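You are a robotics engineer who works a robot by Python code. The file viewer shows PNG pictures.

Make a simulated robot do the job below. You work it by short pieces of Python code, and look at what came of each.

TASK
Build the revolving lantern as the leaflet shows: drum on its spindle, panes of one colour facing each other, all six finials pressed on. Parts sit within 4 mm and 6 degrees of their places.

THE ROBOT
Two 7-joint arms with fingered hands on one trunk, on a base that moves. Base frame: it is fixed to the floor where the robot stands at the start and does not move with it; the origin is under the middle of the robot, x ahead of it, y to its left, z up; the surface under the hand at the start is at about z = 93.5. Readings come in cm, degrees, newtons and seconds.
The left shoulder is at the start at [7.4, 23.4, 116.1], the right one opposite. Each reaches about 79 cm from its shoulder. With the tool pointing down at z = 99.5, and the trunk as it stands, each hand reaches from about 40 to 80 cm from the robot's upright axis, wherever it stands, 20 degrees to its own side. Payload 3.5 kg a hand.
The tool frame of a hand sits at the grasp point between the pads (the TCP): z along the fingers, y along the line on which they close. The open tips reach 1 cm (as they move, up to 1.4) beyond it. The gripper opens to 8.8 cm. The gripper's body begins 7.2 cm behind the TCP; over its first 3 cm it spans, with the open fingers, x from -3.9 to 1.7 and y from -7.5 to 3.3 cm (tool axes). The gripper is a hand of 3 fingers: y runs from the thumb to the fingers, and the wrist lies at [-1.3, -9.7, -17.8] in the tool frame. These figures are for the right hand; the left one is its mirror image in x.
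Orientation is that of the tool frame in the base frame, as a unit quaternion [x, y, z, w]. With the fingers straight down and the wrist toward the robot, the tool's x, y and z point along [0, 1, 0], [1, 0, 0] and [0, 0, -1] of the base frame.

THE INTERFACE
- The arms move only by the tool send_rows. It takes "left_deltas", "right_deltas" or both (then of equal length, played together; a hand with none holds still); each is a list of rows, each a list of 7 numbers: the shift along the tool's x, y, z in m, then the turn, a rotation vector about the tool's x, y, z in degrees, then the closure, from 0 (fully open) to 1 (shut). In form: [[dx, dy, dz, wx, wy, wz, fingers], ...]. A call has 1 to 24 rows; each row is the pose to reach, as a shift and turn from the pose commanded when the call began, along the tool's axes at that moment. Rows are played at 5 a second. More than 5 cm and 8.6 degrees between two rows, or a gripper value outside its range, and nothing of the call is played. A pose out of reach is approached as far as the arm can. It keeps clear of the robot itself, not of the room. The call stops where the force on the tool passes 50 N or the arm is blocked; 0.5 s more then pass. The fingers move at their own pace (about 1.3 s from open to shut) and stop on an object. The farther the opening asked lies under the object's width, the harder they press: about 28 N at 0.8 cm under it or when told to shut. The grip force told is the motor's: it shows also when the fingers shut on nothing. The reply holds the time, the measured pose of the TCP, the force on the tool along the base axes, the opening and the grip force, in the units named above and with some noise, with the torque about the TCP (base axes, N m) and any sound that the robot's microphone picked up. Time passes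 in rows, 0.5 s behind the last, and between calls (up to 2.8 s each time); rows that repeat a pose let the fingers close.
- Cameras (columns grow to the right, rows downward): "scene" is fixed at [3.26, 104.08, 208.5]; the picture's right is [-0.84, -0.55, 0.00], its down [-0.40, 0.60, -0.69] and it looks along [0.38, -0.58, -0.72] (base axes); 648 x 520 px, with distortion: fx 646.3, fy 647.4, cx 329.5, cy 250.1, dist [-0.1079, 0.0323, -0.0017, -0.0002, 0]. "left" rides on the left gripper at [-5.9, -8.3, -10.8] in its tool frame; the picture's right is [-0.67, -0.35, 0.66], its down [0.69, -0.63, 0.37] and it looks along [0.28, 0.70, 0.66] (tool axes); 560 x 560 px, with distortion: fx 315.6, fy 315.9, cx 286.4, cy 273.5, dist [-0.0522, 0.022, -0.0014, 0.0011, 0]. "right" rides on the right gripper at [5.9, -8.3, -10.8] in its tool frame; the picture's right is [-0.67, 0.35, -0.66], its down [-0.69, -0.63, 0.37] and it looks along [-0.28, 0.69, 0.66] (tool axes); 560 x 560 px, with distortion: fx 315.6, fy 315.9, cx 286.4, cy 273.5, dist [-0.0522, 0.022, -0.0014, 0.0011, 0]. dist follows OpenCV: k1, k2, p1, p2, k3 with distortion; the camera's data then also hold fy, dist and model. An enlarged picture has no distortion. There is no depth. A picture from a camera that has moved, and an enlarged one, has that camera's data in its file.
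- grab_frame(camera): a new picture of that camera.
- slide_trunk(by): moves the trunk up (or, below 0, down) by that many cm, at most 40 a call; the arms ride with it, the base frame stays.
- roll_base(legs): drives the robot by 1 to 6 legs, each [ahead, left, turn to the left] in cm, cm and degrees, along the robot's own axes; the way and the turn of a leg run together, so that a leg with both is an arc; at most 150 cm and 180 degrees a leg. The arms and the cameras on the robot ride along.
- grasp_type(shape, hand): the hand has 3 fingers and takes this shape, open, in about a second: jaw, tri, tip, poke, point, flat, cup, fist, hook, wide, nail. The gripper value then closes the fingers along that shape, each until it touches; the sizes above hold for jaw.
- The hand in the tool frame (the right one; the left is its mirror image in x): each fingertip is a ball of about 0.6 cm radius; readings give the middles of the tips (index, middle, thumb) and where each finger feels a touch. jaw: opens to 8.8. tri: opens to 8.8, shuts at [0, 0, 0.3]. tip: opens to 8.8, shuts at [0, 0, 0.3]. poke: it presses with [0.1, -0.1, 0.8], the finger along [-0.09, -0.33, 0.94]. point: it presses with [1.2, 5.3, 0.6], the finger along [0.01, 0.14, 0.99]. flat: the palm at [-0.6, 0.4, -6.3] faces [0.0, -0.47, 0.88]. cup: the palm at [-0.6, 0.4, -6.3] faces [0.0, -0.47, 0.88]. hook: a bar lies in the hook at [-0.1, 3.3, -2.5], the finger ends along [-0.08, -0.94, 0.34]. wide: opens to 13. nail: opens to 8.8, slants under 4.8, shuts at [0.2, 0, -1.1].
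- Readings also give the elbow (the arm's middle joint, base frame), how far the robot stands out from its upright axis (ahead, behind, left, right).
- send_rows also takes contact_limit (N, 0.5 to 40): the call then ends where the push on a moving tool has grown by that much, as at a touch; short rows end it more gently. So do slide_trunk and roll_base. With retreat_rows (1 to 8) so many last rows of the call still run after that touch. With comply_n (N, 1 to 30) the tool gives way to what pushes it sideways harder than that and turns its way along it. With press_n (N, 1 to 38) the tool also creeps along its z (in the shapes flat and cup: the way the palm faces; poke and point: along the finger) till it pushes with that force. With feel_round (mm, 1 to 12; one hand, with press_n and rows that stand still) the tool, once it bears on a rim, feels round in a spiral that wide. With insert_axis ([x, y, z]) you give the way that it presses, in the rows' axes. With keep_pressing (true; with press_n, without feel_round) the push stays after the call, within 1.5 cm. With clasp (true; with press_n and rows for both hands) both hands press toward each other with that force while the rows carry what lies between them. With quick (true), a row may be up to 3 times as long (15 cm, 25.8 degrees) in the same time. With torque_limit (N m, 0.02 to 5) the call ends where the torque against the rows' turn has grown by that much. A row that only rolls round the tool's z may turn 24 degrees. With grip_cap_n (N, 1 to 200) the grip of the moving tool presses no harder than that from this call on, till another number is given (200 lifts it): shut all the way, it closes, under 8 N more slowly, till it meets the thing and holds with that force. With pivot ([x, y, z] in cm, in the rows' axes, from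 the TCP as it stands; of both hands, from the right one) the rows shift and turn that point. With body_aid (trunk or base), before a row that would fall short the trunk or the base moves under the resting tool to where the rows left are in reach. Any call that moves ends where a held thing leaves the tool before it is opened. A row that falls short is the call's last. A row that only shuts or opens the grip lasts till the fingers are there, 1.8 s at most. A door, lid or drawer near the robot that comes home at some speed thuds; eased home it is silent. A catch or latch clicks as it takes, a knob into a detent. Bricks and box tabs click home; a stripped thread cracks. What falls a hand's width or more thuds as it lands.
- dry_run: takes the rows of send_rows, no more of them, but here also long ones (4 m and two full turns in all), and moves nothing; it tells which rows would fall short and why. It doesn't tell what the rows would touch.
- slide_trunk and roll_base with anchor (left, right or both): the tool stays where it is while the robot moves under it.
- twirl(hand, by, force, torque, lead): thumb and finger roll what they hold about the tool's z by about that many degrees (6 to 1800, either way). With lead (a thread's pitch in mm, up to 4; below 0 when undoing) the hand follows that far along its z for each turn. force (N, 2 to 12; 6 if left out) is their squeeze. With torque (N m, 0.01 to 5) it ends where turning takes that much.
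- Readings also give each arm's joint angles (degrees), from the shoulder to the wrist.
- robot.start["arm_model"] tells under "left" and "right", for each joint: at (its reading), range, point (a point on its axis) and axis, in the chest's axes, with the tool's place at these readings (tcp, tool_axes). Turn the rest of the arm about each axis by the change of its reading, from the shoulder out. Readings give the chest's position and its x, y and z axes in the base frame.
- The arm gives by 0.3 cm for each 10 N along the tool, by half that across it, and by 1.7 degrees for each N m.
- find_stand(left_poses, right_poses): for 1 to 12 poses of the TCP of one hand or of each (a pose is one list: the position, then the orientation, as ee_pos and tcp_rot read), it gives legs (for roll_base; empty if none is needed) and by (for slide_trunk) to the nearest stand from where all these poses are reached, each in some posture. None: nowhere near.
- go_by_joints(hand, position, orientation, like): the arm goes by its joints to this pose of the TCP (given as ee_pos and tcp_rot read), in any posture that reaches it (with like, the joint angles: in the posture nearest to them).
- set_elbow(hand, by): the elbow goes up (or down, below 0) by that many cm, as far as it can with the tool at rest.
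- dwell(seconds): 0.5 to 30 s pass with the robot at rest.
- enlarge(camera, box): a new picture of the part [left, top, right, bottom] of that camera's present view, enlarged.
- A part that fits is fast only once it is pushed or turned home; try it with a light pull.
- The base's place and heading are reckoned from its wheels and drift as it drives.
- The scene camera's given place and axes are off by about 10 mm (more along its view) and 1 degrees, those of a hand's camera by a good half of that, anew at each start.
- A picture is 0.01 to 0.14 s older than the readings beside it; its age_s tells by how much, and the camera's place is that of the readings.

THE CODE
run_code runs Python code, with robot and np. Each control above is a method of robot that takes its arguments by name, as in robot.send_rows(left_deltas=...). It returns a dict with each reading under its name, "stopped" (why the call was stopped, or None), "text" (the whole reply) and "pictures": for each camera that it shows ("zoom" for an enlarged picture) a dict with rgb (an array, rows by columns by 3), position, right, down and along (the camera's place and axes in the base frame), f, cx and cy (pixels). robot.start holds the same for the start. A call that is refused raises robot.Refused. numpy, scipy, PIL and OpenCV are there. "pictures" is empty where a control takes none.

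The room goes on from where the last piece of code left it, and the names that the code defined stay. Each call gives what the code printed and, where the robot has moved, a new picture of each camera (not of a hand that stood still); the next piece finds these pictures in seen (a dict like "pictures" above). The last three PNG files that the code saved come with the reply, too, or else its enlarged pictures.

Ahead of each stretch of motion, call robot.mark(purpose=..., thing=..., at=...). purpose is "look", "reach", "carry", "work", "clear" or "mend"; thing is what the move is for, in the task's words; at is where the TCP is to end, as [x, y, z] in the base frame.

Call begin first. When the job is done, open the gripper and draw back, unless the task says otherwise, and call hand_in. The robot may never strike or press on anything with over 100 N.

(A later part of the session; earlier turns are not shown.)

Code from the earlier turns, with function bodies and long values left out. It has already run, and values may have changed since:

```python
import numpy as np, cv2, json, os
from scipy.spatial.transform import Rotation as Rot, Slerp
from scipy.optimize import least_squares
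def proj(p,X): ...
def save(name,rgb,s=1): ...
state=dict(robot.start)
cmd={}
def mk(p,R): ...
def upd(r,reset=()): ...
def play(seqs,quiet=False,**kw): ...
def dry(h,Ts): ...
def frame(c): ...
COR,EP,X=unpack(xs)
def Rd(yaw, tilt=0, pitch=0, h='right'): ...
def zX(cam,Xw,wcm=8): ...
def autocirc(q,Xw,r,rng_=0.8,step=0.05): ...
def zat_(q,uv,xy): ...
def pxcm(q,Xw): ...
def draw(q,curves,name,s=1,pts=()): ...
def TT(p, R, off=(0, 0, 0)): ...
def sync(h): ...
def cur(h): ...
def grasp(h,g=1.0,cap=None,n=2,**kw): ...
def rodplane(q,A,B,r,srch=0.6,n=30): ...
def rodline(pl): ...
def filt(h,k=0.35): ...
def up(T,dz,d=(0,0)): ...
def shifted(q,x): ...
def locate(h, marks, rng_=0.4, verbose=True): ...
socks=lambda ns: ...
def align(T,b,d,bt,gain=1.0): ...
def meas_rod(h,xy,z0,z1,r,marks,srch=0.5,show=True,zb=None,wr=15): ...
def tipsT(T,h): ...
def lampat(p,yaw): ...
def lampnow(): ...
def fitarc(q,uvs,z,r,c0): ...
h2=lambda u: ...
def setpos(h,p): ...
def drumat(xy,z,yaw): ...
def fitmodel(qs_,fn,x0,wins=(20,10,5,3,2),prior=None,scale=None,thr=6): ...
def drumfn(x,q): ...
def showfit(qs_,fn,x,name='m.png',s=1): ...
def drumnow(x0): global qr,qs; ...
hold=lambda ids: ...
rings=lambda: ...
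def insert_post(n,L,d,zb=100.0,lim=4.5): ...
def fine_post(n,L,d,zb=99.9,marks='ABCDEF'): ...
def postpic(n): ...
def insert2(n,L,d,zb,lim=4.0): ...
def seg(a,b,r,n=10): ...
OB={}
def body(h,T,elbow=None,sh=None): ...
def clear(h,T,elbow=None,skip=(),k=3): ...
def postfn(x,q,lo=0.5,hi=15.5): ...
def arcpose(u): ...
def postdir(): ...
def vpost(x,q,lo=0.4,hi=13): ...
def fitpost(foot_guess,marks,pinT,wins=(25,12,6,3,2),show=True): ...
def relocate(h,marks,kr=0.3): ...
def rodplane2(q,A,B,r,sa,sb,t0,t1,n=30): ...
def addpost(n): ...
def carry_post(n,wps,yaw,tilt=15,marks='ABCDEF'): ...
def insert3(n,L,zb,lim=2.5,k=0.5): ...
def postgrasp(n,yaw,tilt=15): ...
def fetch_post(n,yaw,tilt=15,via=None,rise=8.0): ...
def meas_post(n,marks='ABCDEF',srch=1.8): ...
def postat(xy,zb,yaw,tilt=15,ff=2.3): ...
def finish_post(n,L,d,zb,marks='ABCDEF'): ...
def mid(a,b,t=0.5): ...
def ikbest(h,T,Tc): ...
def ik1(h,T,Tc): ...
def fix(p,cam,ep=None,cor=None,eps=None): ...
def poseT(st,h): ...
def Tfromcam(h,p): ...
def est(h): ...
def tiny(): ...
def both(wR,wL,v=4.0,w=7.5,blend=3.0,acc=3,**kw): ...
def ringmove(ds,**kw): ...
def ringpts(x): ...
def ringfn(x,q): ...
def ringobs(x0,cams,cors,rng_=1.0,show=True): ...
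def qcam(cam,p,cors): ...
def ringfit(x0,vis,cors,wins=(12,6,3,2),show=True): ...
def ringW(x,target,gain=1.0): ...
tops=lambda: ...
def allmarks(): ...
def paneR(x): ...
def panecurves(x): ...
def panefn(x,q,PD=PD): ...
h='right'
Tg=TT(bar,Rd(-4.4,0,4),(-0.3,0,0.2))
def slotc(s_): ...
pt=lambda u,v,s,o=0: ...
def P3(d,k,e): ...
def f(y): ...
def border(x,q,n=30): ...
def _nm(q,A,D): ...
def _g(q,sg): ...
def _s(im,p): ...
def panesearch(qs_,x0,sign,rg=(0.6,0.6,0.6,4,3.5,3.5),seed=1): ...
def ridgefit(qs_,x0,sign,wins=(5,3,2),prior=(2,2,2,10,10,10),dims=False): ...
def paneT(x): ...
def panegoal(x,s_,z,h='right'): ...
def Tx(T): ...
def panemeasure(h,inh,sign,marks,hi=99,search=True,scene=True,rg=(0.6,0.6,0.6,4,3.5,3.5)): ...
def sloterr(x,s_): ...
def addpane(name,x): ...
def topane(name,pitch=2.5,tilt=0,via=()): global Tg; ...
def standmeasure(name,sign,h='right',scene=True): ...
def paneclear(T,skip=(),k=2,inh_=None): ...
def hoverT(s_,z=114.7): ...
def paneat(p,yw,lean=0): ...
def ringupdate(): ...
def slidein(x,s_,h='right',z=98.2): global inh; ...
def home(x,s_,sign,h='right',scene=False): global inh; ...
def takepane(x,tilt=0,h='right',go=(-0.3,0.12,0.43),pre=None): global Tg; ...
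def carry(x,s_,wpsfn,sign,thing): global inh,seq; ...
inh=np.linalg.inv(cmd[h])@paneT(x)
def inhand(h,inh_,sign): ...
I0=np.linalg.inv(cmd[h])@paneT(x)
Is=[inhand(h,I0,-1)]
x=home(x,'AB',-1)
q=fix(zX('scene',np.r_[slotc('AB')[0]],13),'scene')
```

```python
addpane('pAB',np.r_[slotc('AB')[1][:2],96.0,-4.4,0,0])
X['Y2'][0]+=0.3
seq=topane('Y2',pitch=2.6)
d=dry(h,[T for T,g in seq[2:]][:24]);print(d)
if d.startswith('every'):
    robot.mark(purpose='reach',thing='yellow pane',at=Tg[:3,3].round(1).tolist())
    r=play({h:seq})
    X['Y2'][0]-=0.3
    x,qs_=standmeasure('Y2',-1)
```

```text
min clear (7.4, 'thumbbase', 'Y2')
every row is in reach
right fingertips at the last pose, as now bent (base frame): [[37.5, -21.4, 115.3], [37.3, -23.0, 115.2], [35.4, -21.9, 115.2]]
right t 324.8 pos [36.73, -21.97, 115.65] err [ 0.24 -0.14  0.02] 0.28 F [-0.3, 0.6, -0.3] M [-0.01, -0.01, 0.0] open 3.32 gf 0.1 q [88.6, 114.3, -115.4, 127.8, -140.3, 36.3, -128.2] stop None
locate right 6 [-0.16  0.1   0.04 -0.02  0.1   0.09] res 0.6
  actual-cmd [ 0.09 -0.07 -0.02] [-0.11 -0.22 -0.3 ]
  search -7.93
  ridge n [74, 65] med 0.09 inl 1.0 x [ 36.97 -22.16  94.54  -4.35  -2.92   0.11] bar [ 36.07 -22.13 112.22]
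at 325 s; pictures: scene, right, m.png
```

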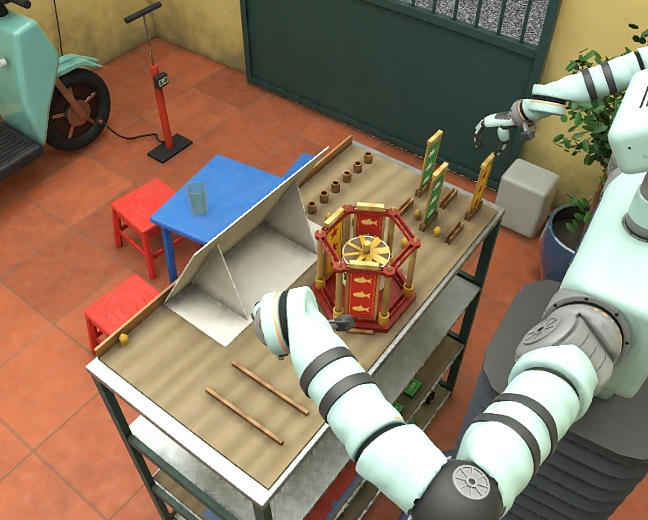

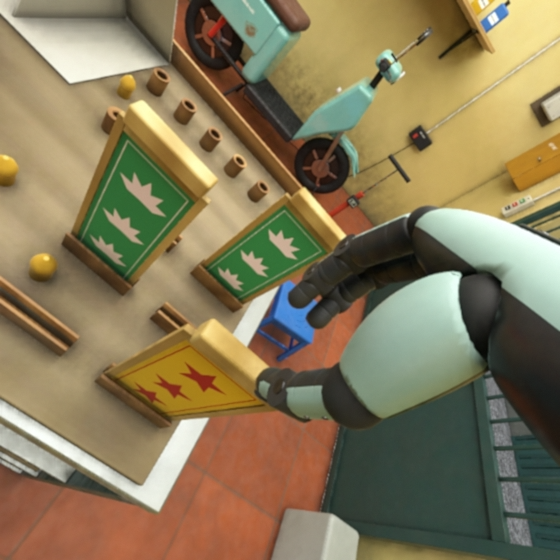

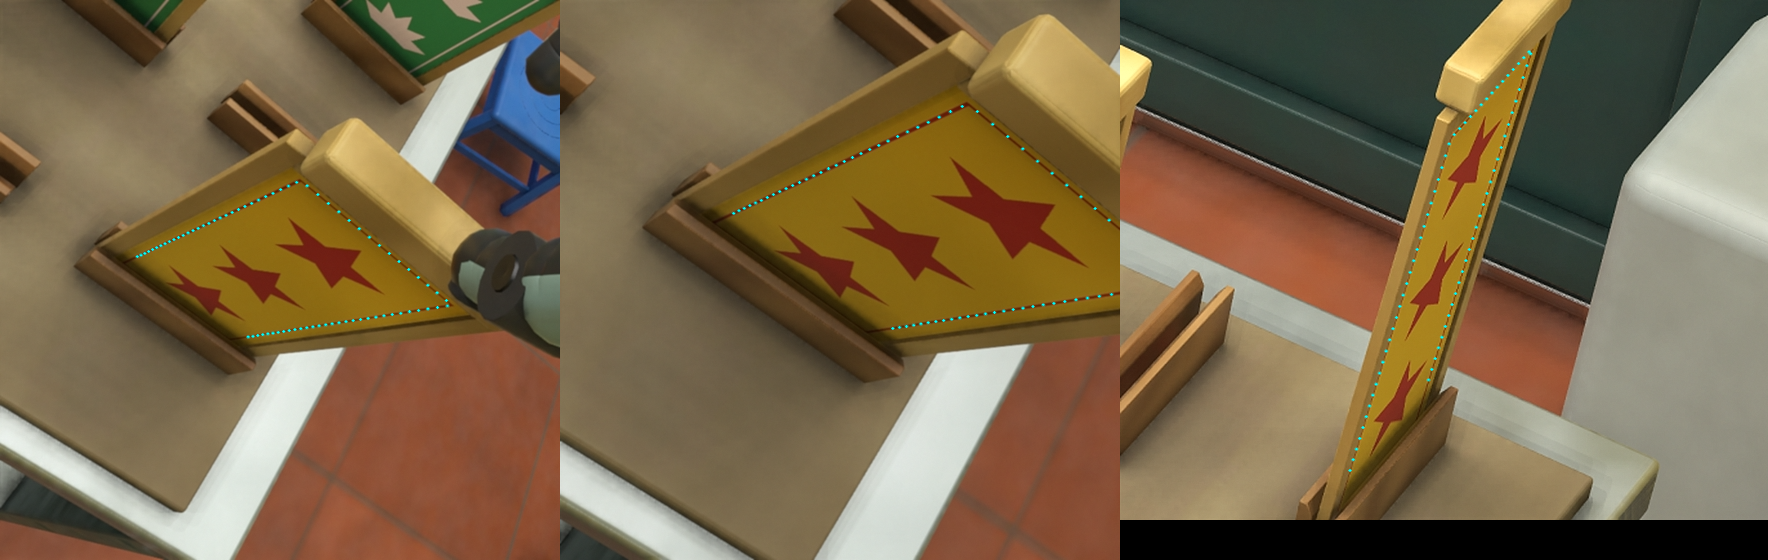

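```python
r,xu=takepane(x)
OB.pop('Y2',None)
if not r['stopped'] and state['right_grip_force']>6 and 0.45<state['right_opening']<0.95 and abs(state['right_force'][0])<1.5:
    x=carry(xu,'DE',lambda f0:[paneat(f0+[0,0,6],-4.4,-0.5),paneat([38,-3,116.8],-4.4),paneat([38.7,16.3,116.6],-4.4)],-1,'yellow pane')
```

```text
right t 326.6 pos [36.3, -21.87, 112.71] err [-0.11 -0.   -0.08] 0.24 F [-0.5, 0.3, 0.3] M [0.01, -0.01, -0.04] open 3.38 gf 0.2 q [85.2, 111.1, -118.1, 127.1, -151.6, 33.4, -116.1] stop None
right t 328.3 pos [36.29, -21.86, 112.74] err [-0.12  0.01 -0.05] 0.24 F [0.4, 0.7, -0.1] M [-0.04, 0.0, -0.03] open 0.91 gf 8.0 q [85.2, 111.2, -118.0, 127.1, -151.5, 33.4, -116.2] stop None
[[0.52, 0.71, 0.31], [-0.96, 0.68, 0.3], [-0.03, -1.46, 0.22]] ['right_touch: [[0.51, 0.33, 0.36], [-0.88, 0.32, 0.26], [0.04, -0.87, 0.15]]']
[-0.26 -0.44 18.12]
19 [(7.2, 'G1'), (7.2, 'G1'), (7.1, 'G1'), (6.5, 'G1'), (6.2, 'G1'), (6.2, 'G1'), (6.3, 'G1'), (6.3, 'G1'), (6.4, 'G1'), (7.0, 'G1'), (8.2, 'G1'), (7.6, 'ring'), (5.3, 'ring'), (3.0, 'postE'), (2.2, 'postE'), (2.2, 'postE'), (1.9, 'postE'), (1.2, 'postE'), (1.1, 'postD')]
every row is in reach
right fingertips at the last pose, as now bent (base frame): [[39.2, 18.5, 132.6], [39.1, 17.1, 132.6], [37.1, 18.2, 132.7]]
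right t 333.3 pos [38.59, 18.0, 132.87] err [ 0.05 -0.11 -0.09] 0.47 F [0.5, -0.6, -0.8] M [0.0, 0.02, 0.0] open 0.78 gf 8.2 q [120.1, 49.2, -88.4, 124.1, -129.0, 98.0, -102.9] stop None
[[0.48, 0.62, 0.34], [-0.96, 0.68, 0.3], [-0.01, -1.25, 0.17]]
  ring moved [-0.  0.] 0.01 n 6 res 0.01 centre [47.42 17.14]
locate right 8 [-0.28  0.19  0.09  0.02  0.05  0.11] res 2.9
  actual-cmd [-0.23  0.05 -0.1 ] [ 0.06 -0.33 -0.29]
  search -8.77
  ridge n [67, 65, 82] med 0.11 inl 1.0 x [ 38.6   18.14 114.66  -5.27  -1.03   1.39] bar [ 38.24  17.74 132.35]
  foot across -0.20 along 0.33 z 114.66 | at ring across -0.18 along 0.37 | yaw -0.9 lean -1.0 inpl 1.4
[ 0.02 -0.45 18.07]
at 333 s; pictures: scene, right, m.png
```

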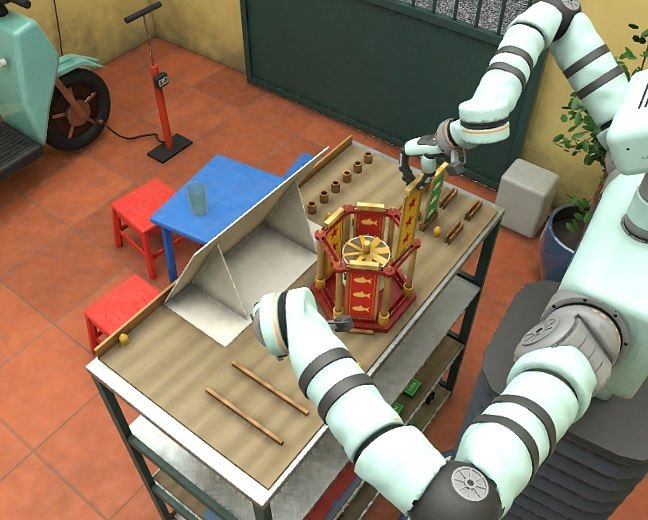

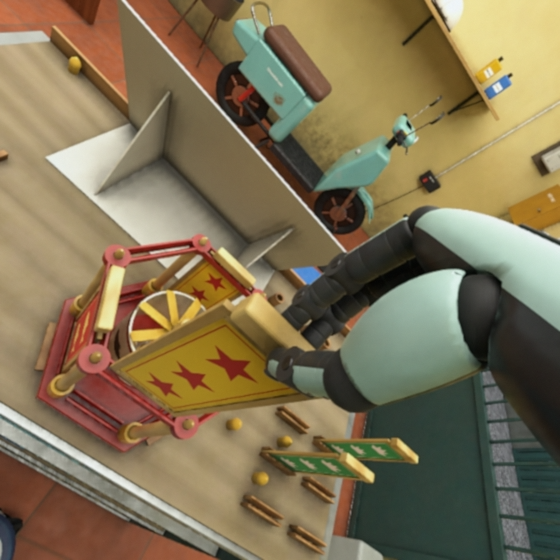

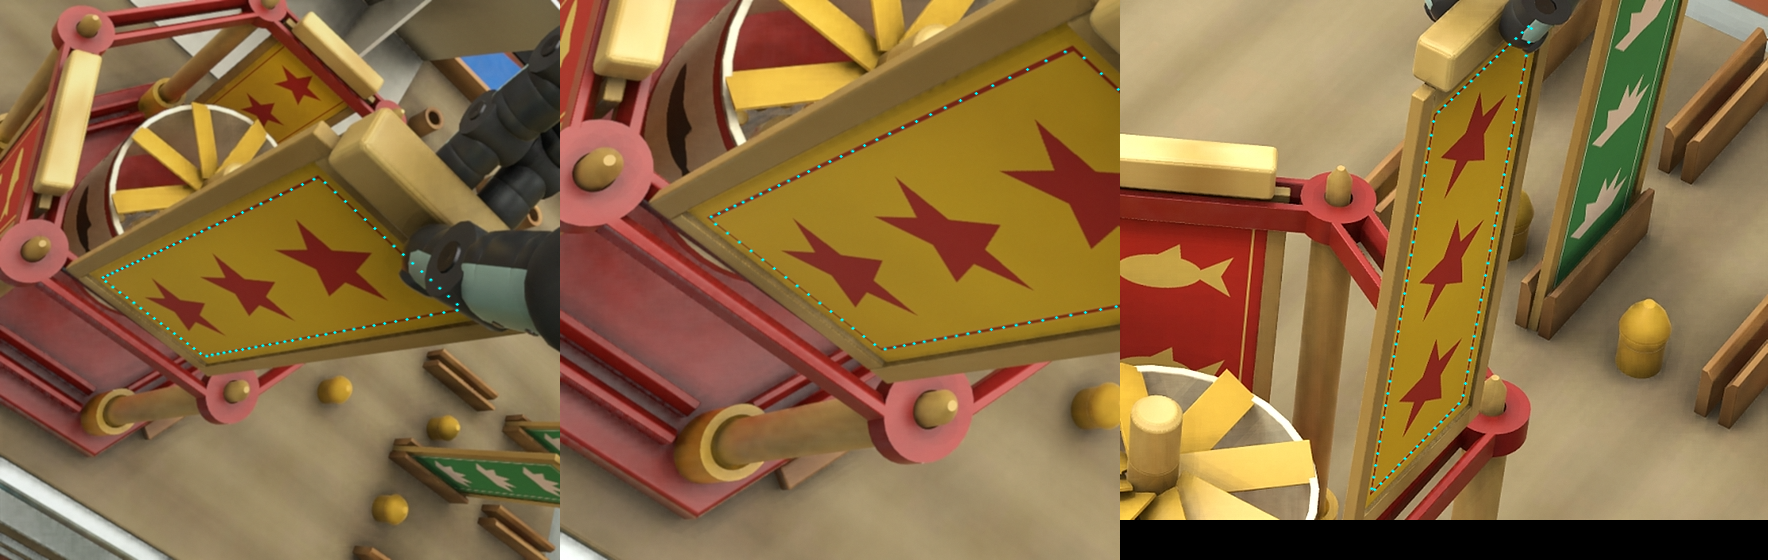

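```python
def relax(x,k=0.35):
    y=np.array(x,float);top=paneR(y)@[0,0,17.9]+y[:3];y[5]*=1-k;y[:3]=top-paneR(y)@[0,0,17.9];return y
r=slidein(relax(x),'DE')
x,qs_=panemeasure(h,inh,-1,allmarks(),rg=(.4,.4,.4,3,2,2.5),scene=True)
sloterr(x,'DE');print((np.linalg.inv(cmd[h])@paneT(x))[:3,3])
```

```text
right t 341.3 pos [39.17, 18.2, 116.32] err [ 0.31 -0.03 -0.08] 0.16 F [-0.9, 0.4, -1.1] M [-0.01, -0.01, -0.01] open 0.76 gf 8.4 q [104.2, 37.3, -102.4, 124.5, -151.1, 92.0, -85.7] stop None
[[0.48, 0.62, 0.34], [-0.96, 0.68, 0.3], [-0.01, -1.25, 0.17]]
locate right 8 [-0.31  0.02 -0.02 -0.18 -0.01 -0.03] res 1.1
  actual-cmd [ 0.08  0.11 -0.02] [ 0.07 -0.02 -0.02]
  search -7.48
  ridge n [60, 62, 63] med 0.16 inl 0.96 x [38.84 17.75 98.24 -3.97 -0.03 -0.42] bar [ 38.84  17.88 115.93]
  foot across 0.07 along -0.04 z 98.24 | at ring across 0.05 along 0.06 | yaw 0.4 lean -0.0 inpl -0.4
[-0.28 -0.46 18.02]
at 341 s; pictures: scene, right, m.png
```

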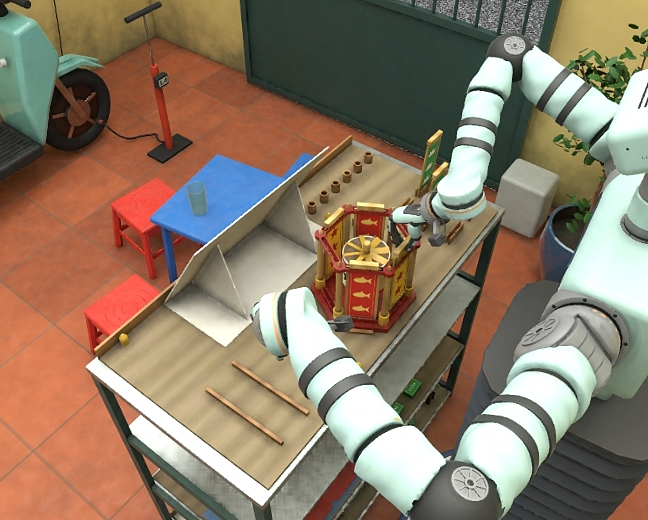

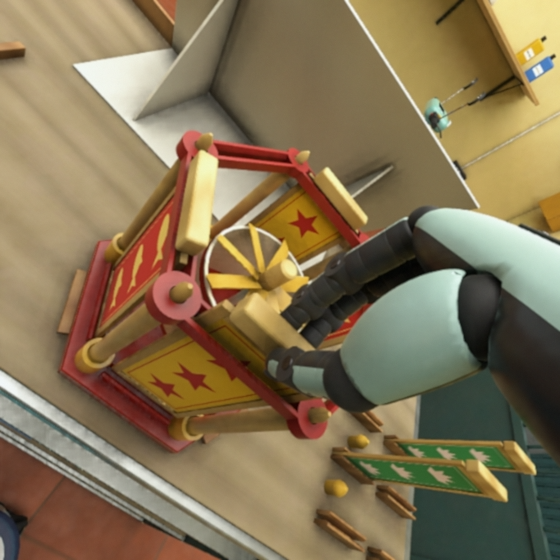

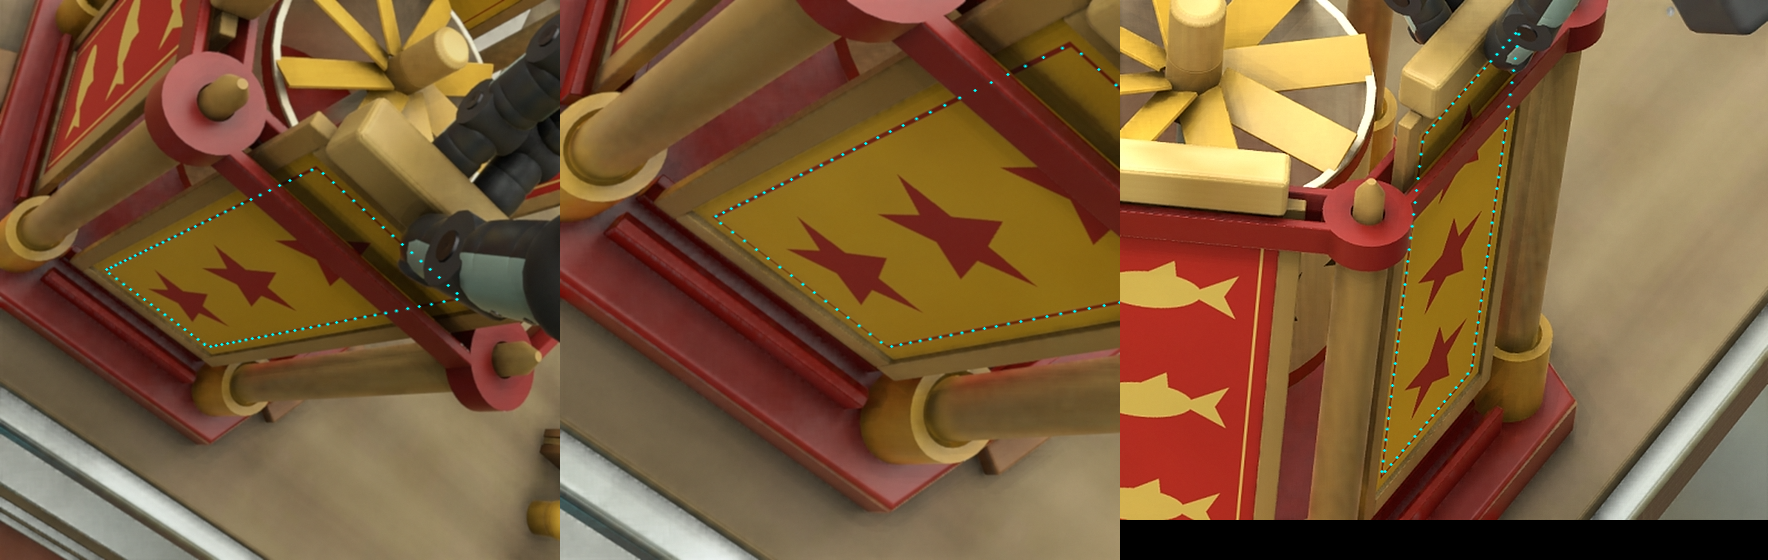

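```python
x=home(x,'DE',-1,scene=True)
addpane('pDE',np.r_[slotc('DE')[1][:2],96.0,-4.4,0,0])
def trial(name,s_,tilt):
    b=np.r_[X[name][0]+.3,X[name][1],112.25];Tg=TT(b,Rd(-4.4,tilt,2.5),(-0.3,0.12,0.43));t_,g_,yw=slotc(s_)
    Th=TT([t_[0],t_[1],114.7+17.7],Rd(yw,tilt,1.8),(-.3,.12,.43))
    mid_=mk((Tg[:3,3]+Th[:3,3])/2*[1,1,0]+[0,0,134.8],Rd(25,tilt,2))
    Ts=[up(cmd[h],7),up(Tg,8),Tg,up(Tg,10),up(Tg,21.5),mid_,up(Th,1.8),Th,up(Th,-6),up(Th,-12),up(Th,-18.8)]
    print(name,s_,tilt,dry(h,Ts).split('\nright fingertips')[0]);print('   ',clear(h,Tg,skip=(name,),k=2),clear(h,Ts[-1],k=3))
for nm_,s_ in (('G1','EF'),('G1','BC'),('G2','EF'),('G2','BC')):
    for tl in (0,-8,-14,-20): trial(nm_,s_,tl)
```

```text
right t 343.5 pos [39.17, 18.07, 114.32] err [0. 0. 0.] 0.0 F [-0.1, 0.0, 0.1] M [0.0, 0.03, 0.0] open 0.76 gf 8.1 q [102.2, 35.7, -104.4, 124.1, -154.6, 92.0, -82.9] stop stopped in row 8 (right hand): the force on the tool changed by as much as was asked; the commanded pose now lies on the row's line, as far along as the tool got
locate right 8 [-0.29 -0.01  0.26 -0.04  0.06  0.27] res 1.5
  actual-cmd [-0.33  0.03  0.08] [-0.15  0.03 -0.09]
  search -7.03
  ridge n [57, 62, 71] med 0.17 inl 0.81 x [38.77 17.57 95.98 -4.43 -0.11 -0.54] bar [ 38.75  17.74 113.68]
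  foot across 0.01 along -0.22 z 95.98 | at ring across -0.03 along -0.08 | yaw -0.0 lean -0.1 inpl -0.5
[-0.33 -0.53 18.29]
G1 EF 0 right hand would fall short: row 7, 8, 9, 10 (row 7: joint 7 at its end (1 is at the shoulder); short by 6.7 cm and 19.0 degrees; another posture of the arm reaches the last pose; with body_aid the robot looks for a place from which the rows are in reach)
    [(9.2, 'knuckle', 'G2'), (16.6, 'cam', 'postF')] [(5.8, 'knuckle', 'ring'), (6.3, 'knuckle', 'postF'), (6.3, 'thumbbase', 'postE')]
G1 EF -8 right hand would fall short: row 7, 8 (row 7: joint 7 at its end (1 is at the shoulder); short by 3.7 cm and 11.0 degrees; another posture of the arm reaches the last pose; with body_aid the robot looks for a place from which the rows are in reach)
    [(9.8, 'knuckle', 'G2'), (15.0, 'cam', 'postF')] [(5.7, 'knuckle', 'postE'), (5.7, 'knuckle', 'ring'), (6.1, 'knuckle', 'pDE')]
G1 EF -14 right hand would fall short: row 8 (row 8: joint 7 at its end (1 is at the shoulder); short by 1.8 cm and 1.0 degrees; another posture of the arm reaches the last pose; with body_aid the robot looks for a place from which the rows are in reach)
    [(10.3, 'knuckle', 'G2'), (13.8, 'cam', 'postF')] [(5.3, 'knuckle', 'postE'), (5.6, 'knuckle', 'pDE'), (5.6, 'knuckle', 'ring')]
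G1 EF -20 every row is in reach
    [(10.7, 'knuckle', 'G2'), (12.7, 'cam', 'postF')] [(4.8, 'knuckle', 'postE'), (5.0, 'knuckle', 'pDE'), (5.4, 'knuckle', 'ring')]
G1 BC 0 right hand would fall short: row 7, 8, 9, 10, 11 (row 7: joint 7 at its end (1 is at the shoulder); short by 7.5 cm and 13.0 degrees; another posture of the arm reaches the last pose; with body_aid the robot looks for a place from which the rows are in reach)
    [(9.2, 'knuckle', 'G2'), (16.6, 'cam', 'postF')] [(5.8, 'knuckle', 'ring'), (6.3, 'knuckle', 'postB'), (6.3, 'thumbbase', 'pCD')]
G1 BC -8 right hand would fall short: row 7, 8, 9 (row 7: joint 7 at its end (1 is at the shoulder); short by 4.5 cm and 8.0 degrees; another posture of the arm reaches the last pose; with body_aid the robot looks for a place from which the rows are in reach)
    [(9.8, 'knuckle', 'G2'), (15.0, 'cam', 'postF')] [(5.7, 'knuckle', 'postC'), (5.7, 'knuckle', 'ring'), (5.7, 'thumbbase', 'pCD')]
G1 BC -14 right hand would fall short: row 7, 8 (row 7: joint 7 at its end (1 is at the shoulder); short by 2.3 cm and 4.0 degrees; another posture of the arm reaches the last pose; with body_aid the robot looks for a place from which the rows are in reach)
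    [(10.3, 'knuckle', 'G2'), (13.8, 'cam', 'postF')] [(5.2, 'thumbbase', 'pCD'), (5.3, 'knuckle', 'postC'), (5.6, 'knuckle', 'ring')]
G1 BC -20 every row is in reach
    [(10.7, 'knuckle', 'G2'), (12.7, 'cam', 'postF')] [(4.7, 'thumbbase', 'pCD'), (4.8, 'knuckle', 'postC'), (5.4, 'knuckle', 'ring')]
G2 EF 0 right hand would fall short: row 6, 7, 8, 9, 10 (row 6: joint 7 at its end (1 is at the shoulder); short by 12.0 cm and 22.0 degrees; another posture of the arm reaches the last pose; with body_aid the robot looks for a place from which the rows are in reach)
    [(8.0, 'thumbbase', 'G1'), (22.7, 'cam', 'postF')] [(5.8, 'knuckle', 'ring'), (6.3, 'knuckle', 'postF'), (6.3, 'thumbbase', 'postE')]
G2 EF -8 right hand would fall short: row 7, 8 (row 7: joint 7 at its end (1 is at the shoulder); short by 17.3 cm and 31.0 degrees; another posture of the arm reaches the last pose; with body_aid the robot looks for a place from which the rows are in reach)
    [(7.4, 'thumbbase', 'G1'), (20.8, 'cam', 'postF')] [(5.7, 'knuckle', 'postE'), (5.7, 'knuckle', 'ring'), (6.1, 'knuckle', 'pDE')]
G2 EF -14 right hand would fall short: row 7 (row 7: joint 7 at its end (1 is at the shoulder); short by 4.9 cm and 9.0 degrees; another posture of the arm reaches the last pose; with body_aid the robot looks for a place from which the rows are in reach)
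    [(6.9, 'thumbbase', 'G1'), (19.5, 'cam', 'postF')] [(5.3, 'knuckle', 'postE'), (5.6, 'knuckle', 'pDE'), (5.6, 'knuckle', 'ring')]
G2 EF -20 every row is in reach
    [(6.4, 'thumbbase', 'G1'), (18.2, 'cam', 'postF')] [(4.8, 'knuckle', 'postE'), (5.0, 'knuckle', 'pDE'), (5.4, 'knuckle', 'ring')]
G2 BC 0 right hand would fall short: row 7, 8, 9, 10, 11 (row 7: joint 7 at its end (1 is at the shoulder); short by 17.9 cm and 23.0 degrees; another posture of the arm reaches the last pose; with body_aid the robot looks for a place from which the rows are in reach)
    [(8.0, 'thumbbase', 'G1'), (22.7, 'cam', 'postF')] [(5.8, 'knuckle', 'ring'), (6.3, 'knuckle', 'postB'), (6.3, 'thumbbase', 'pCD')]
G2 BC -8 right hand would fall short: row 7, 8, 9 (row 7: joint 7 at its end (1 is at the shoulder); short by 8.6 cm and 11.0 degrees; another posture of the arm reaches the last pose; with body_aid the robot looks for a place from which the rows are in reach)
    [(7.4, 'thumbbase', 'G1'), (20.8, 'cam', 'postF')] [(5.7, 'knuckle', 'postC'), (5.7, 'knuckle', 'ring'), (5.7, 'thumbbase', 'pCD')]
G2 BC -14 right hand would fall short: row 7, 8 (row 7: joint 7 at its end (1 is at the shoulder); short by 3.9 cm and 5.0 degrees; another posture of the arm reaches the last pose; with body_aid the robot looks for a place from which the rows are in reach)
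    [(6.9, 'thumbbase', 'G1'), (19.5, 'cam', 'postF')] [(5.2, 'thumbbase', 'pCD'), (5.3, 'knuckle', 'postC'), (5.6, 'knuckle', 'ring')]
G2 BC -20 every row is in reach
    [(6.4, 'thumbbase', 'G1'), (18.2, 'cam', 'postF')] [(4.7, 'thumbbase', 'pCD'), (4.8, 'knuckle', 'postC'), (5.4, 'knuckle', 'ring')]
at 344 s; pictures: scene, right, m.png
```

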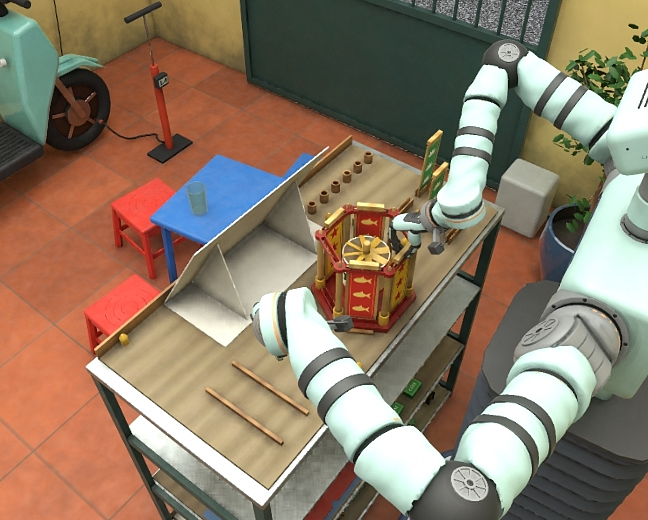

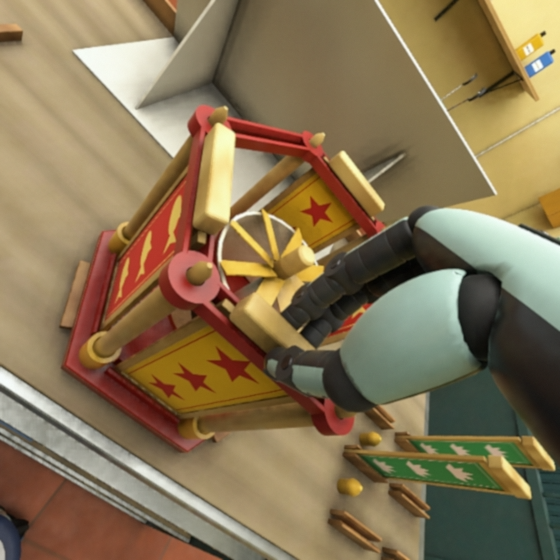

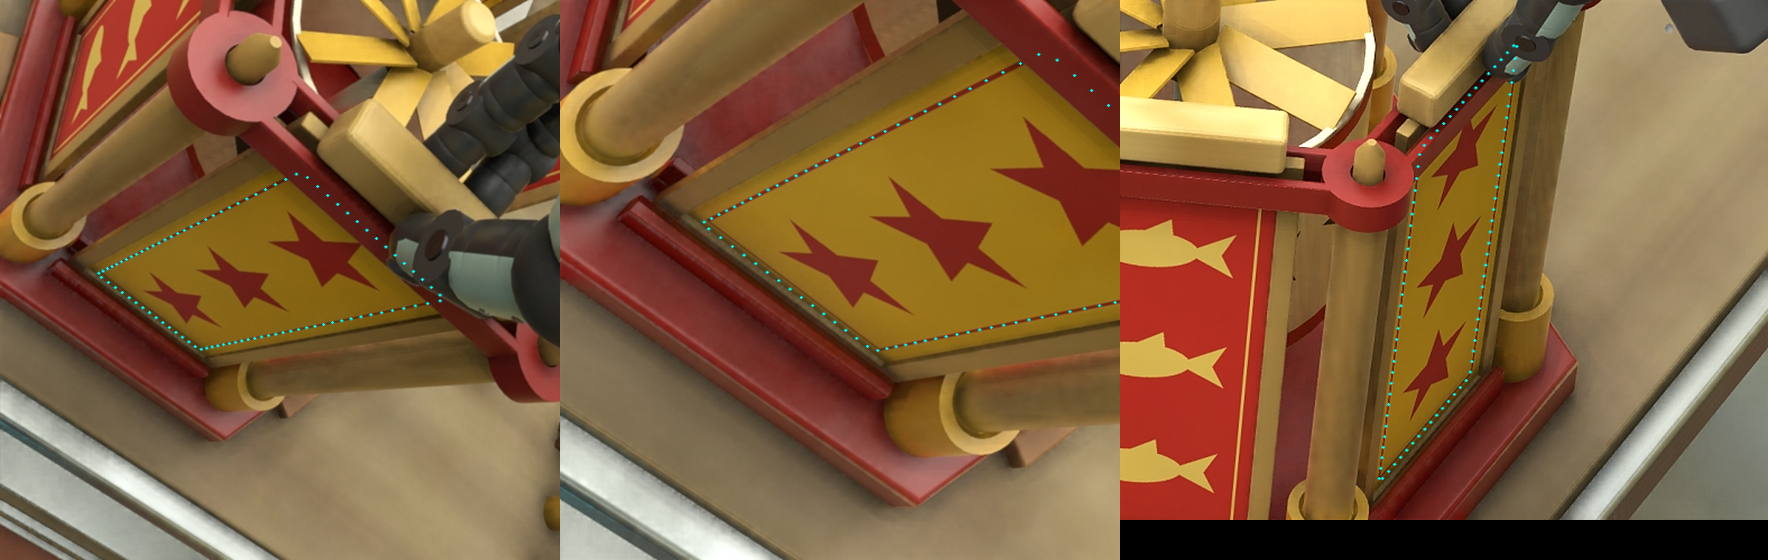

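```python
X['G1'][0]+=0.3
seq=topane('G1',pitch=2.6,tilt=-22)
X['G1'][0]-=0.3
d=dry(h,[T for T,g in seq[2:]][:24]);print(d)
if d.startswith('every'):
    robot.mark(purpose='reach',thing='green pane',at=Tg[:3,3].round(1).tolist())
    r=play({h:seq})
    x,qs_=standmeasure('G1',1)
```

```text
min clear (7.0, 'thumbbase', 'G1')
every row is in reach
right fingertips at the last pose, as now bent (base frame): [[45.7, -11.7, 114.9], [45.7, -13.0, 115.6], [43.8, -11.9, 115.1]]
right t 348.8 pos [45.43, -11.89, 114.98] err [ 0.55  0.03 -0.52] 0.25 F [-0.6, 0.9, -0.8] M [0.02, 0.02, 0.02] open 3.23 gf 0.0 q [102.2, 75.4, -123.1, 123.6, -160.6, 74.9, -115.4] stop None
locate right 7 [-0.25  0.02 -0.03 -0.07  0.09  0.08] res 0.6
  actual-cmd [ 0.37  0.14 -0.48] [0.04 0.19 0.14]
  search -7.4
  ridge n [74, 55] med 0.06 inl 1.0 x [ 45.26 -12.31  94.57  -4.45  -2.87   0.04] bar [ 44.38 -12.26 112.24]
at 349 s; pictures: scene, right, m.png
```

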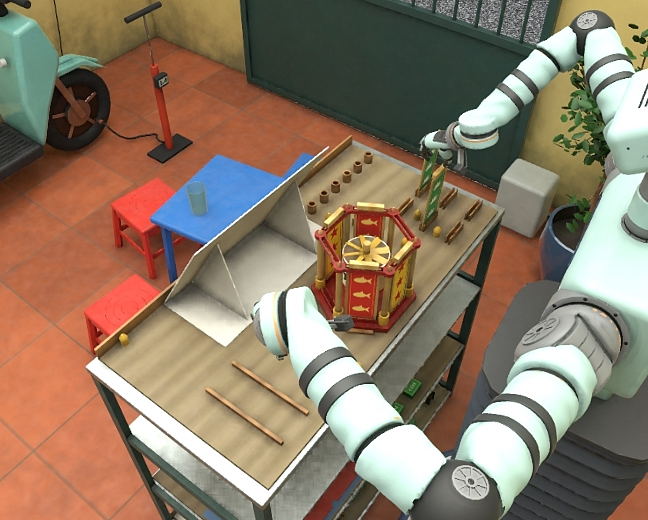

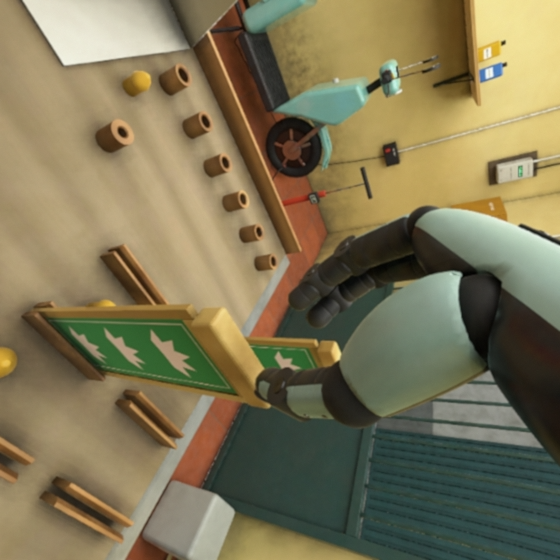

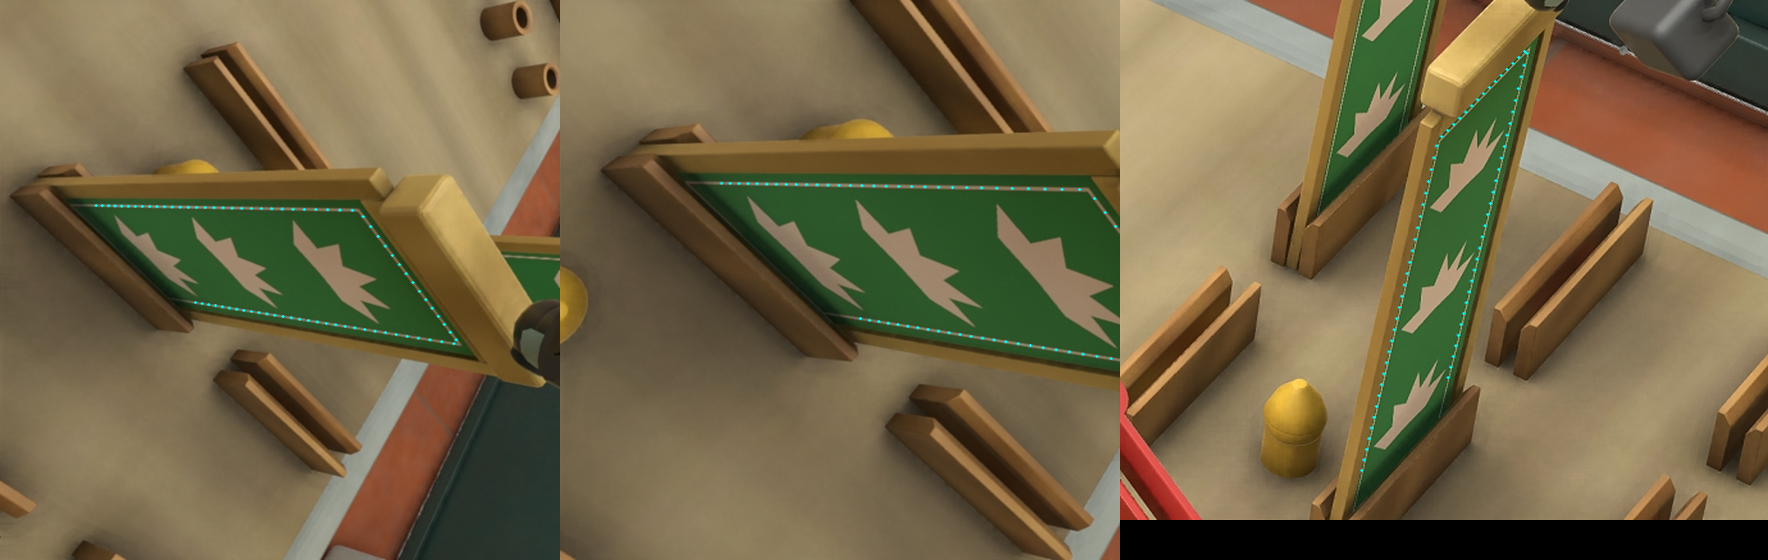

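```python
r,xu=takepane(x,tilt=-22,go=(-0.35,0.12,0.3))
OB.pop('G1',None)
q=zX(h,Tg[:3,3],9);q2=zX('scene',Tg[:3,3],12);save('a.png',np.hstack([q['rgb'][:520],q2['rgb']]),1.2)
```

```text
right t 350.5 pos [44.59, -12.02, 112.77] err [-0.14 -0.16  0.23] 0.31 F [-0.1, 0.0, -0.1] M [0.02, 0.04, 0.02] open 3.26 gf 0.1 q [102.1, 72.4, -128.0, 123.5, -164.1, 73.7, -108.7] stop None
right t 352.2 pos [44.6, -12.05, 112.76] err [-0.13 -0.19  0.22] 0.31 F [-0.1, -0.2, 0.7] M [-0.02, 0.02, -0.02] open 0.59 gf 8.1 q [102.1, 72.4, -127.9, 123.5, -164.0, 73.7, -108.7] stop None
[[0.45, 0.8, 0.39], [-1.01, 0.8, 0.45], [0.06, -1.2, 0.3]] ['right_touch: [[0.53, 0.41, 0.32], [-0.99, 0.48, 0.46], [0.06, -0.87, 0.22]]']
at 352 s; pictures: scene, right, a.png
```

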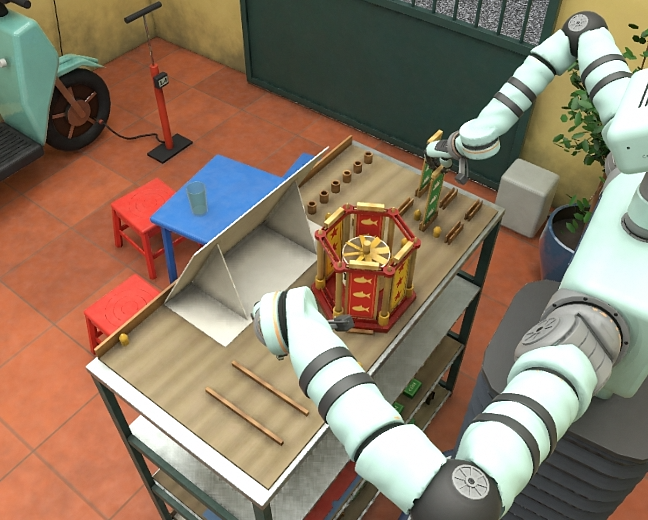

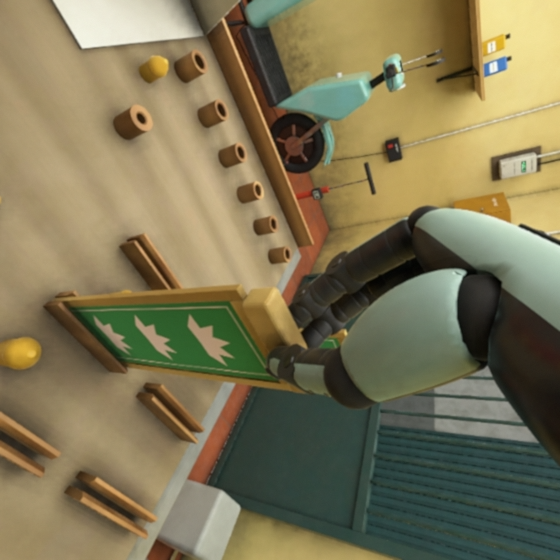

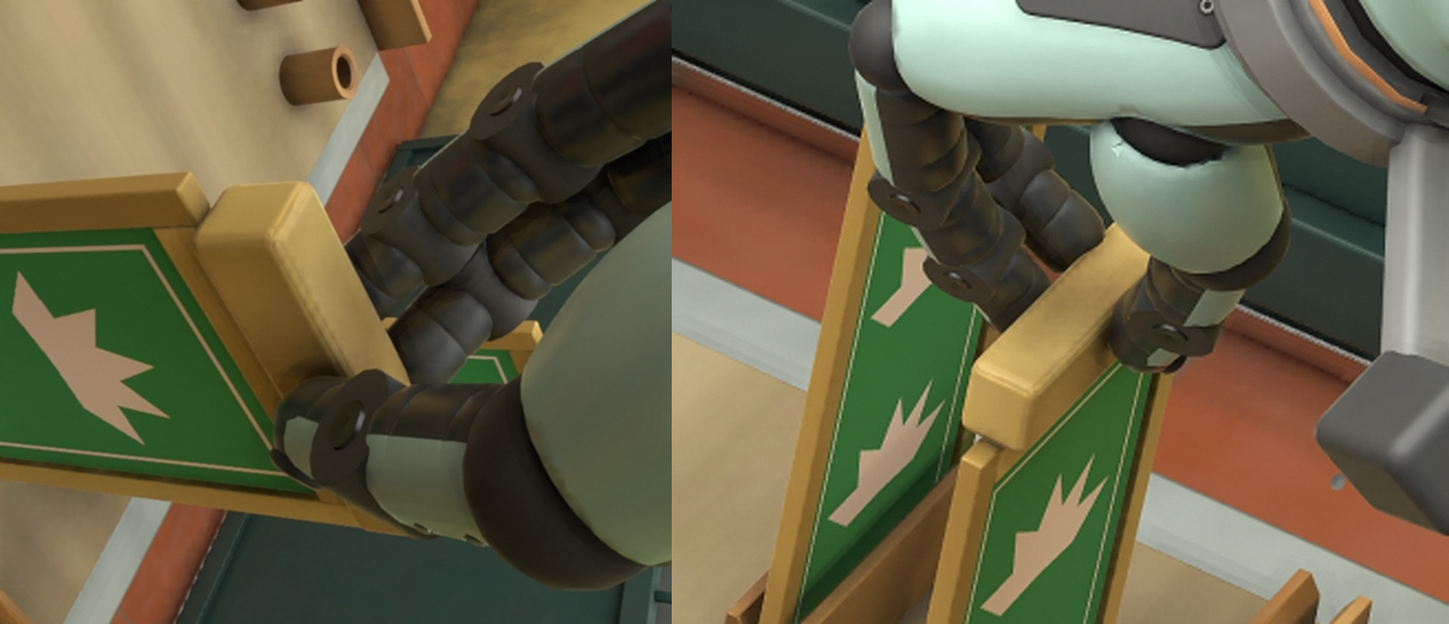

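```python
x=carry(xu,'BC',lambda f0:[paneat(f0+[0,0,6],-4.4,-0.5),paneat([46.5,-3.5,116.9],12),paneat([51.8,23,116.6],52)],1,'green pane')
```

```text
[ 6.29 -0.38 16.7 ]
19 [(7.1, 'G2'), (7.1, 'G2'), (7.1, 'G2'), (7.6, 'G2'), (8.4, 'G2'), (9.5, 'G2'), (9.3, 'ring'), (7.9, 'postF'), (6.4, 'postF'), (4.0, 'postF'), (2.4, 'postF'), (2.3, 'pAF'), (2.3, 'pAF'), (2.5, 'pAF'), (3.5, 'pAB'), (3.1, 'pAB'), (2.7, 'postB'), (1.6, 'postB'), (1.1, 'postB')]
every row is in reach
right fingertips at the last pose, as now bent (base frame): [[51.8, 25.0, 132.6], [52.9, 24.2, 133.1], [51.0, 23.1, 132.8]]
right t 356.5 pos [51.67, 24.28, 133.23] err [-0.07 -0.15  0.56] 0.29 F [0.6, 0.0, 0.5] M [-0.02, 0.02, 0.03] open 0.56 gf 7.5 q [119.7, 40.5, -100.2, 95.0, -108.4, 50.9, -166.8] stop None
[[0.52, 0.83, 0.37], [-0.89, 0.84, 0.41], [-0.08, -1.27, 0.19]]
  ring moved [-0.  0.] 0.0 n 6 res 0.01 centre [47.42 17.15]
no marks
  actual-cmd [ 0.02 -0.14  0.47] [ 0.04 -0.03 -0.36]
  search -8.61
  ridge n [89, 60, 27] med 0.13 inl 0.98 x [ 51.74  24.15 115.01  54.03   0.36   1.43] bar [ 52.16  23.98 132.71]
  foot across -0.42 along 0.39 z 115.01 | at ring across -0.45 along 0.44 | yaw -1.6 lean 0.4 inpl 1.4
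[ 6.8  -0.71 16.66]
at 356 s; pictures: scene, right, m.png
```

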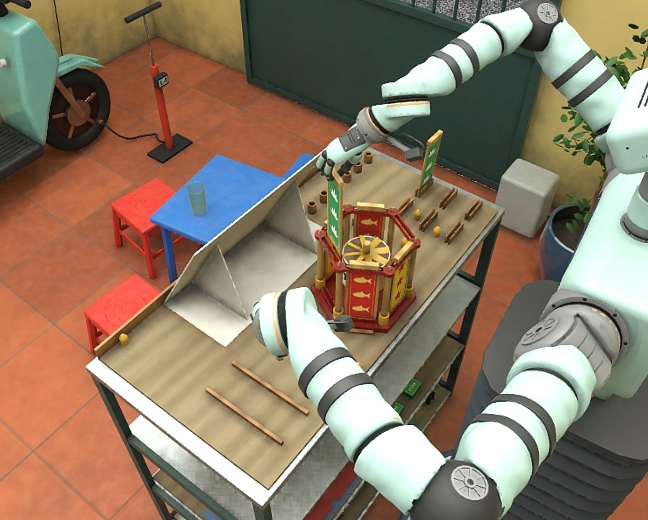

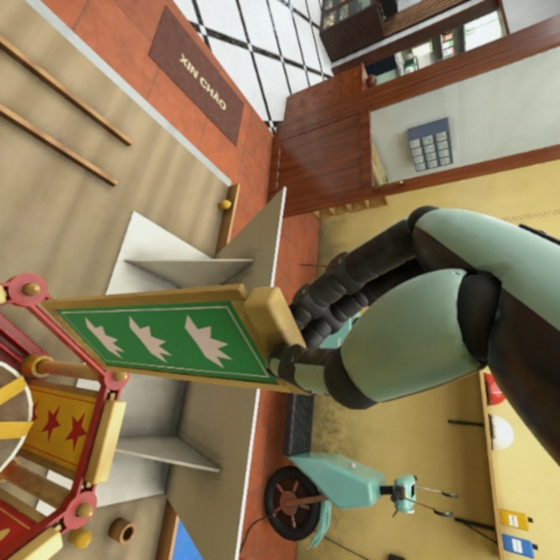

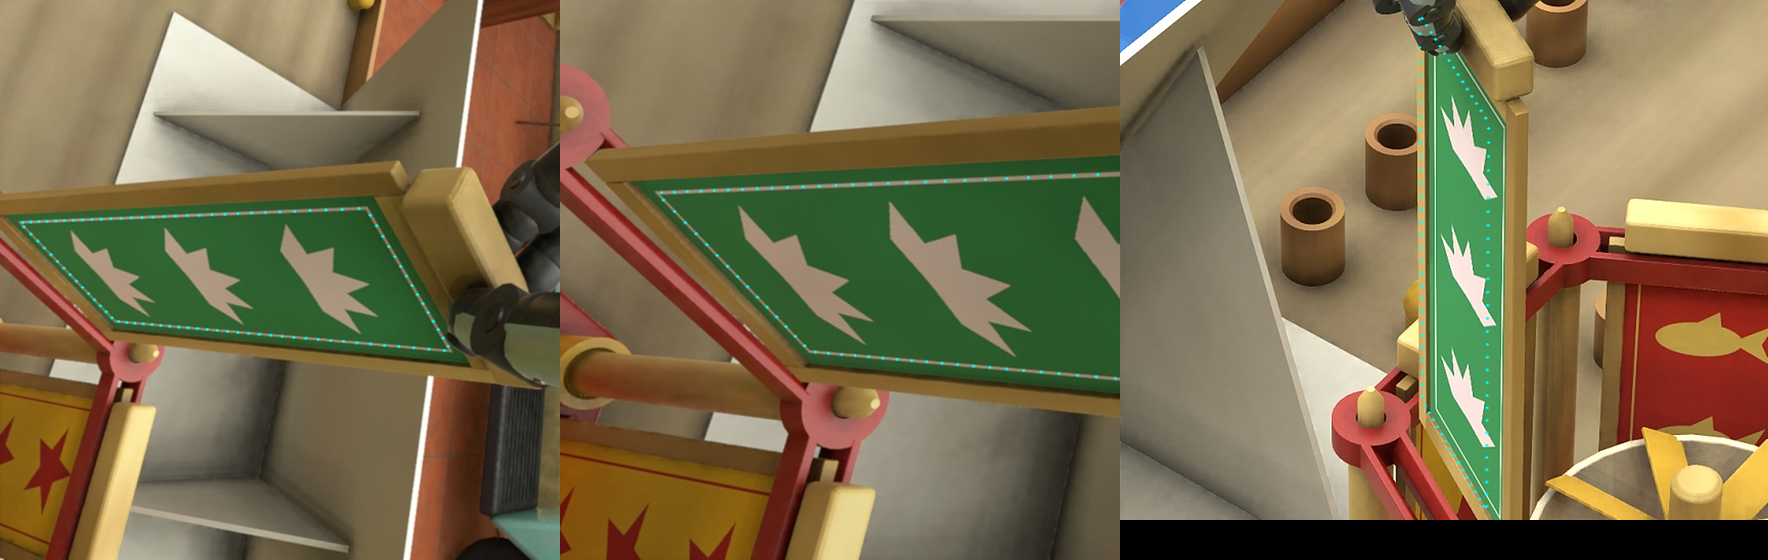

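```python
def locate(h,marks,rng_=0.8,verbose=True):
    q0=fix(frame(h),h);obs=[]
    for Xw,r in marks:
        uv=proj(q0,Xw)[0]
        if not(15<uv[0]<545 and 15<uv[1]<545) or (np.array(Xw)-q0['position'])@q0['along']<3: continue
        q=fix(zX(h,Xw,max(6,r*4)),h);uv,rr,rs=autocirc(q,np.array(Xw),r,rng_)
        if abs(rr-r)<0.04 and rs<0.5: obs.append((q,uv,np.array(Xw)))
    if not obs: print('no marks');return np.zeros(6)
    def f(x): return np.r_[np.concatenate([(proj(shifted(q,x),Xw)[0]-uv)/pxcm(q,Xw)/0.02 for q,uv,Xw in obs]),x[:3]/0.25,x[3:]/0.15]
    o=least_squares(f,np.zeros(6),loss='soft_l1');e=np.abs(o.fun[:-6]).reshape(-1,2).max(1)
    if e.max()>5 and (e<=5).sum()>=3:
        obs=[a for a,b in zip(obs,e) if b<=5];o=least_squares(f,o.x,loss='soft_l1')
    if verbose: print('locate',h,len(obs),o.x,'res',np.abs(o.fun[:-6]).max().round(1))
    return o.x
I=np.linalg.inv(cmd[h])@paneT(x)
x,qs_=panemeasure(h,I,1,allmarks(),rg=(.4,.4,.4,2,2,2));sloterr(x,'BC');print((np.linalg.inv(cmd[h])@paneT(x))[:3,3])
```

```text
locate right 5 [-0.45 -0.05 -0.03  0.12 -0.05  0.16] res 1.7
  actual-cmd [-0.45 -0.05 -0.03] [ 0.03 -0.02 -0.25]
  search -10.02
  ridge n [88, 57, 82] med 0.28 inl 0.99 x [ 51.28  24.19 115.04  54.2    0.18   1.45] bar [ 51.68  23.97 132.73]
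  foot across -0.65 along 0.79 z 115.04 | at ring across -0.67 along 0.85 | yaw -1.4 lean 0.2 inpl 1.4
[ 6.82 -0.66 16.59]
at 356 s; pictures: m.png
```

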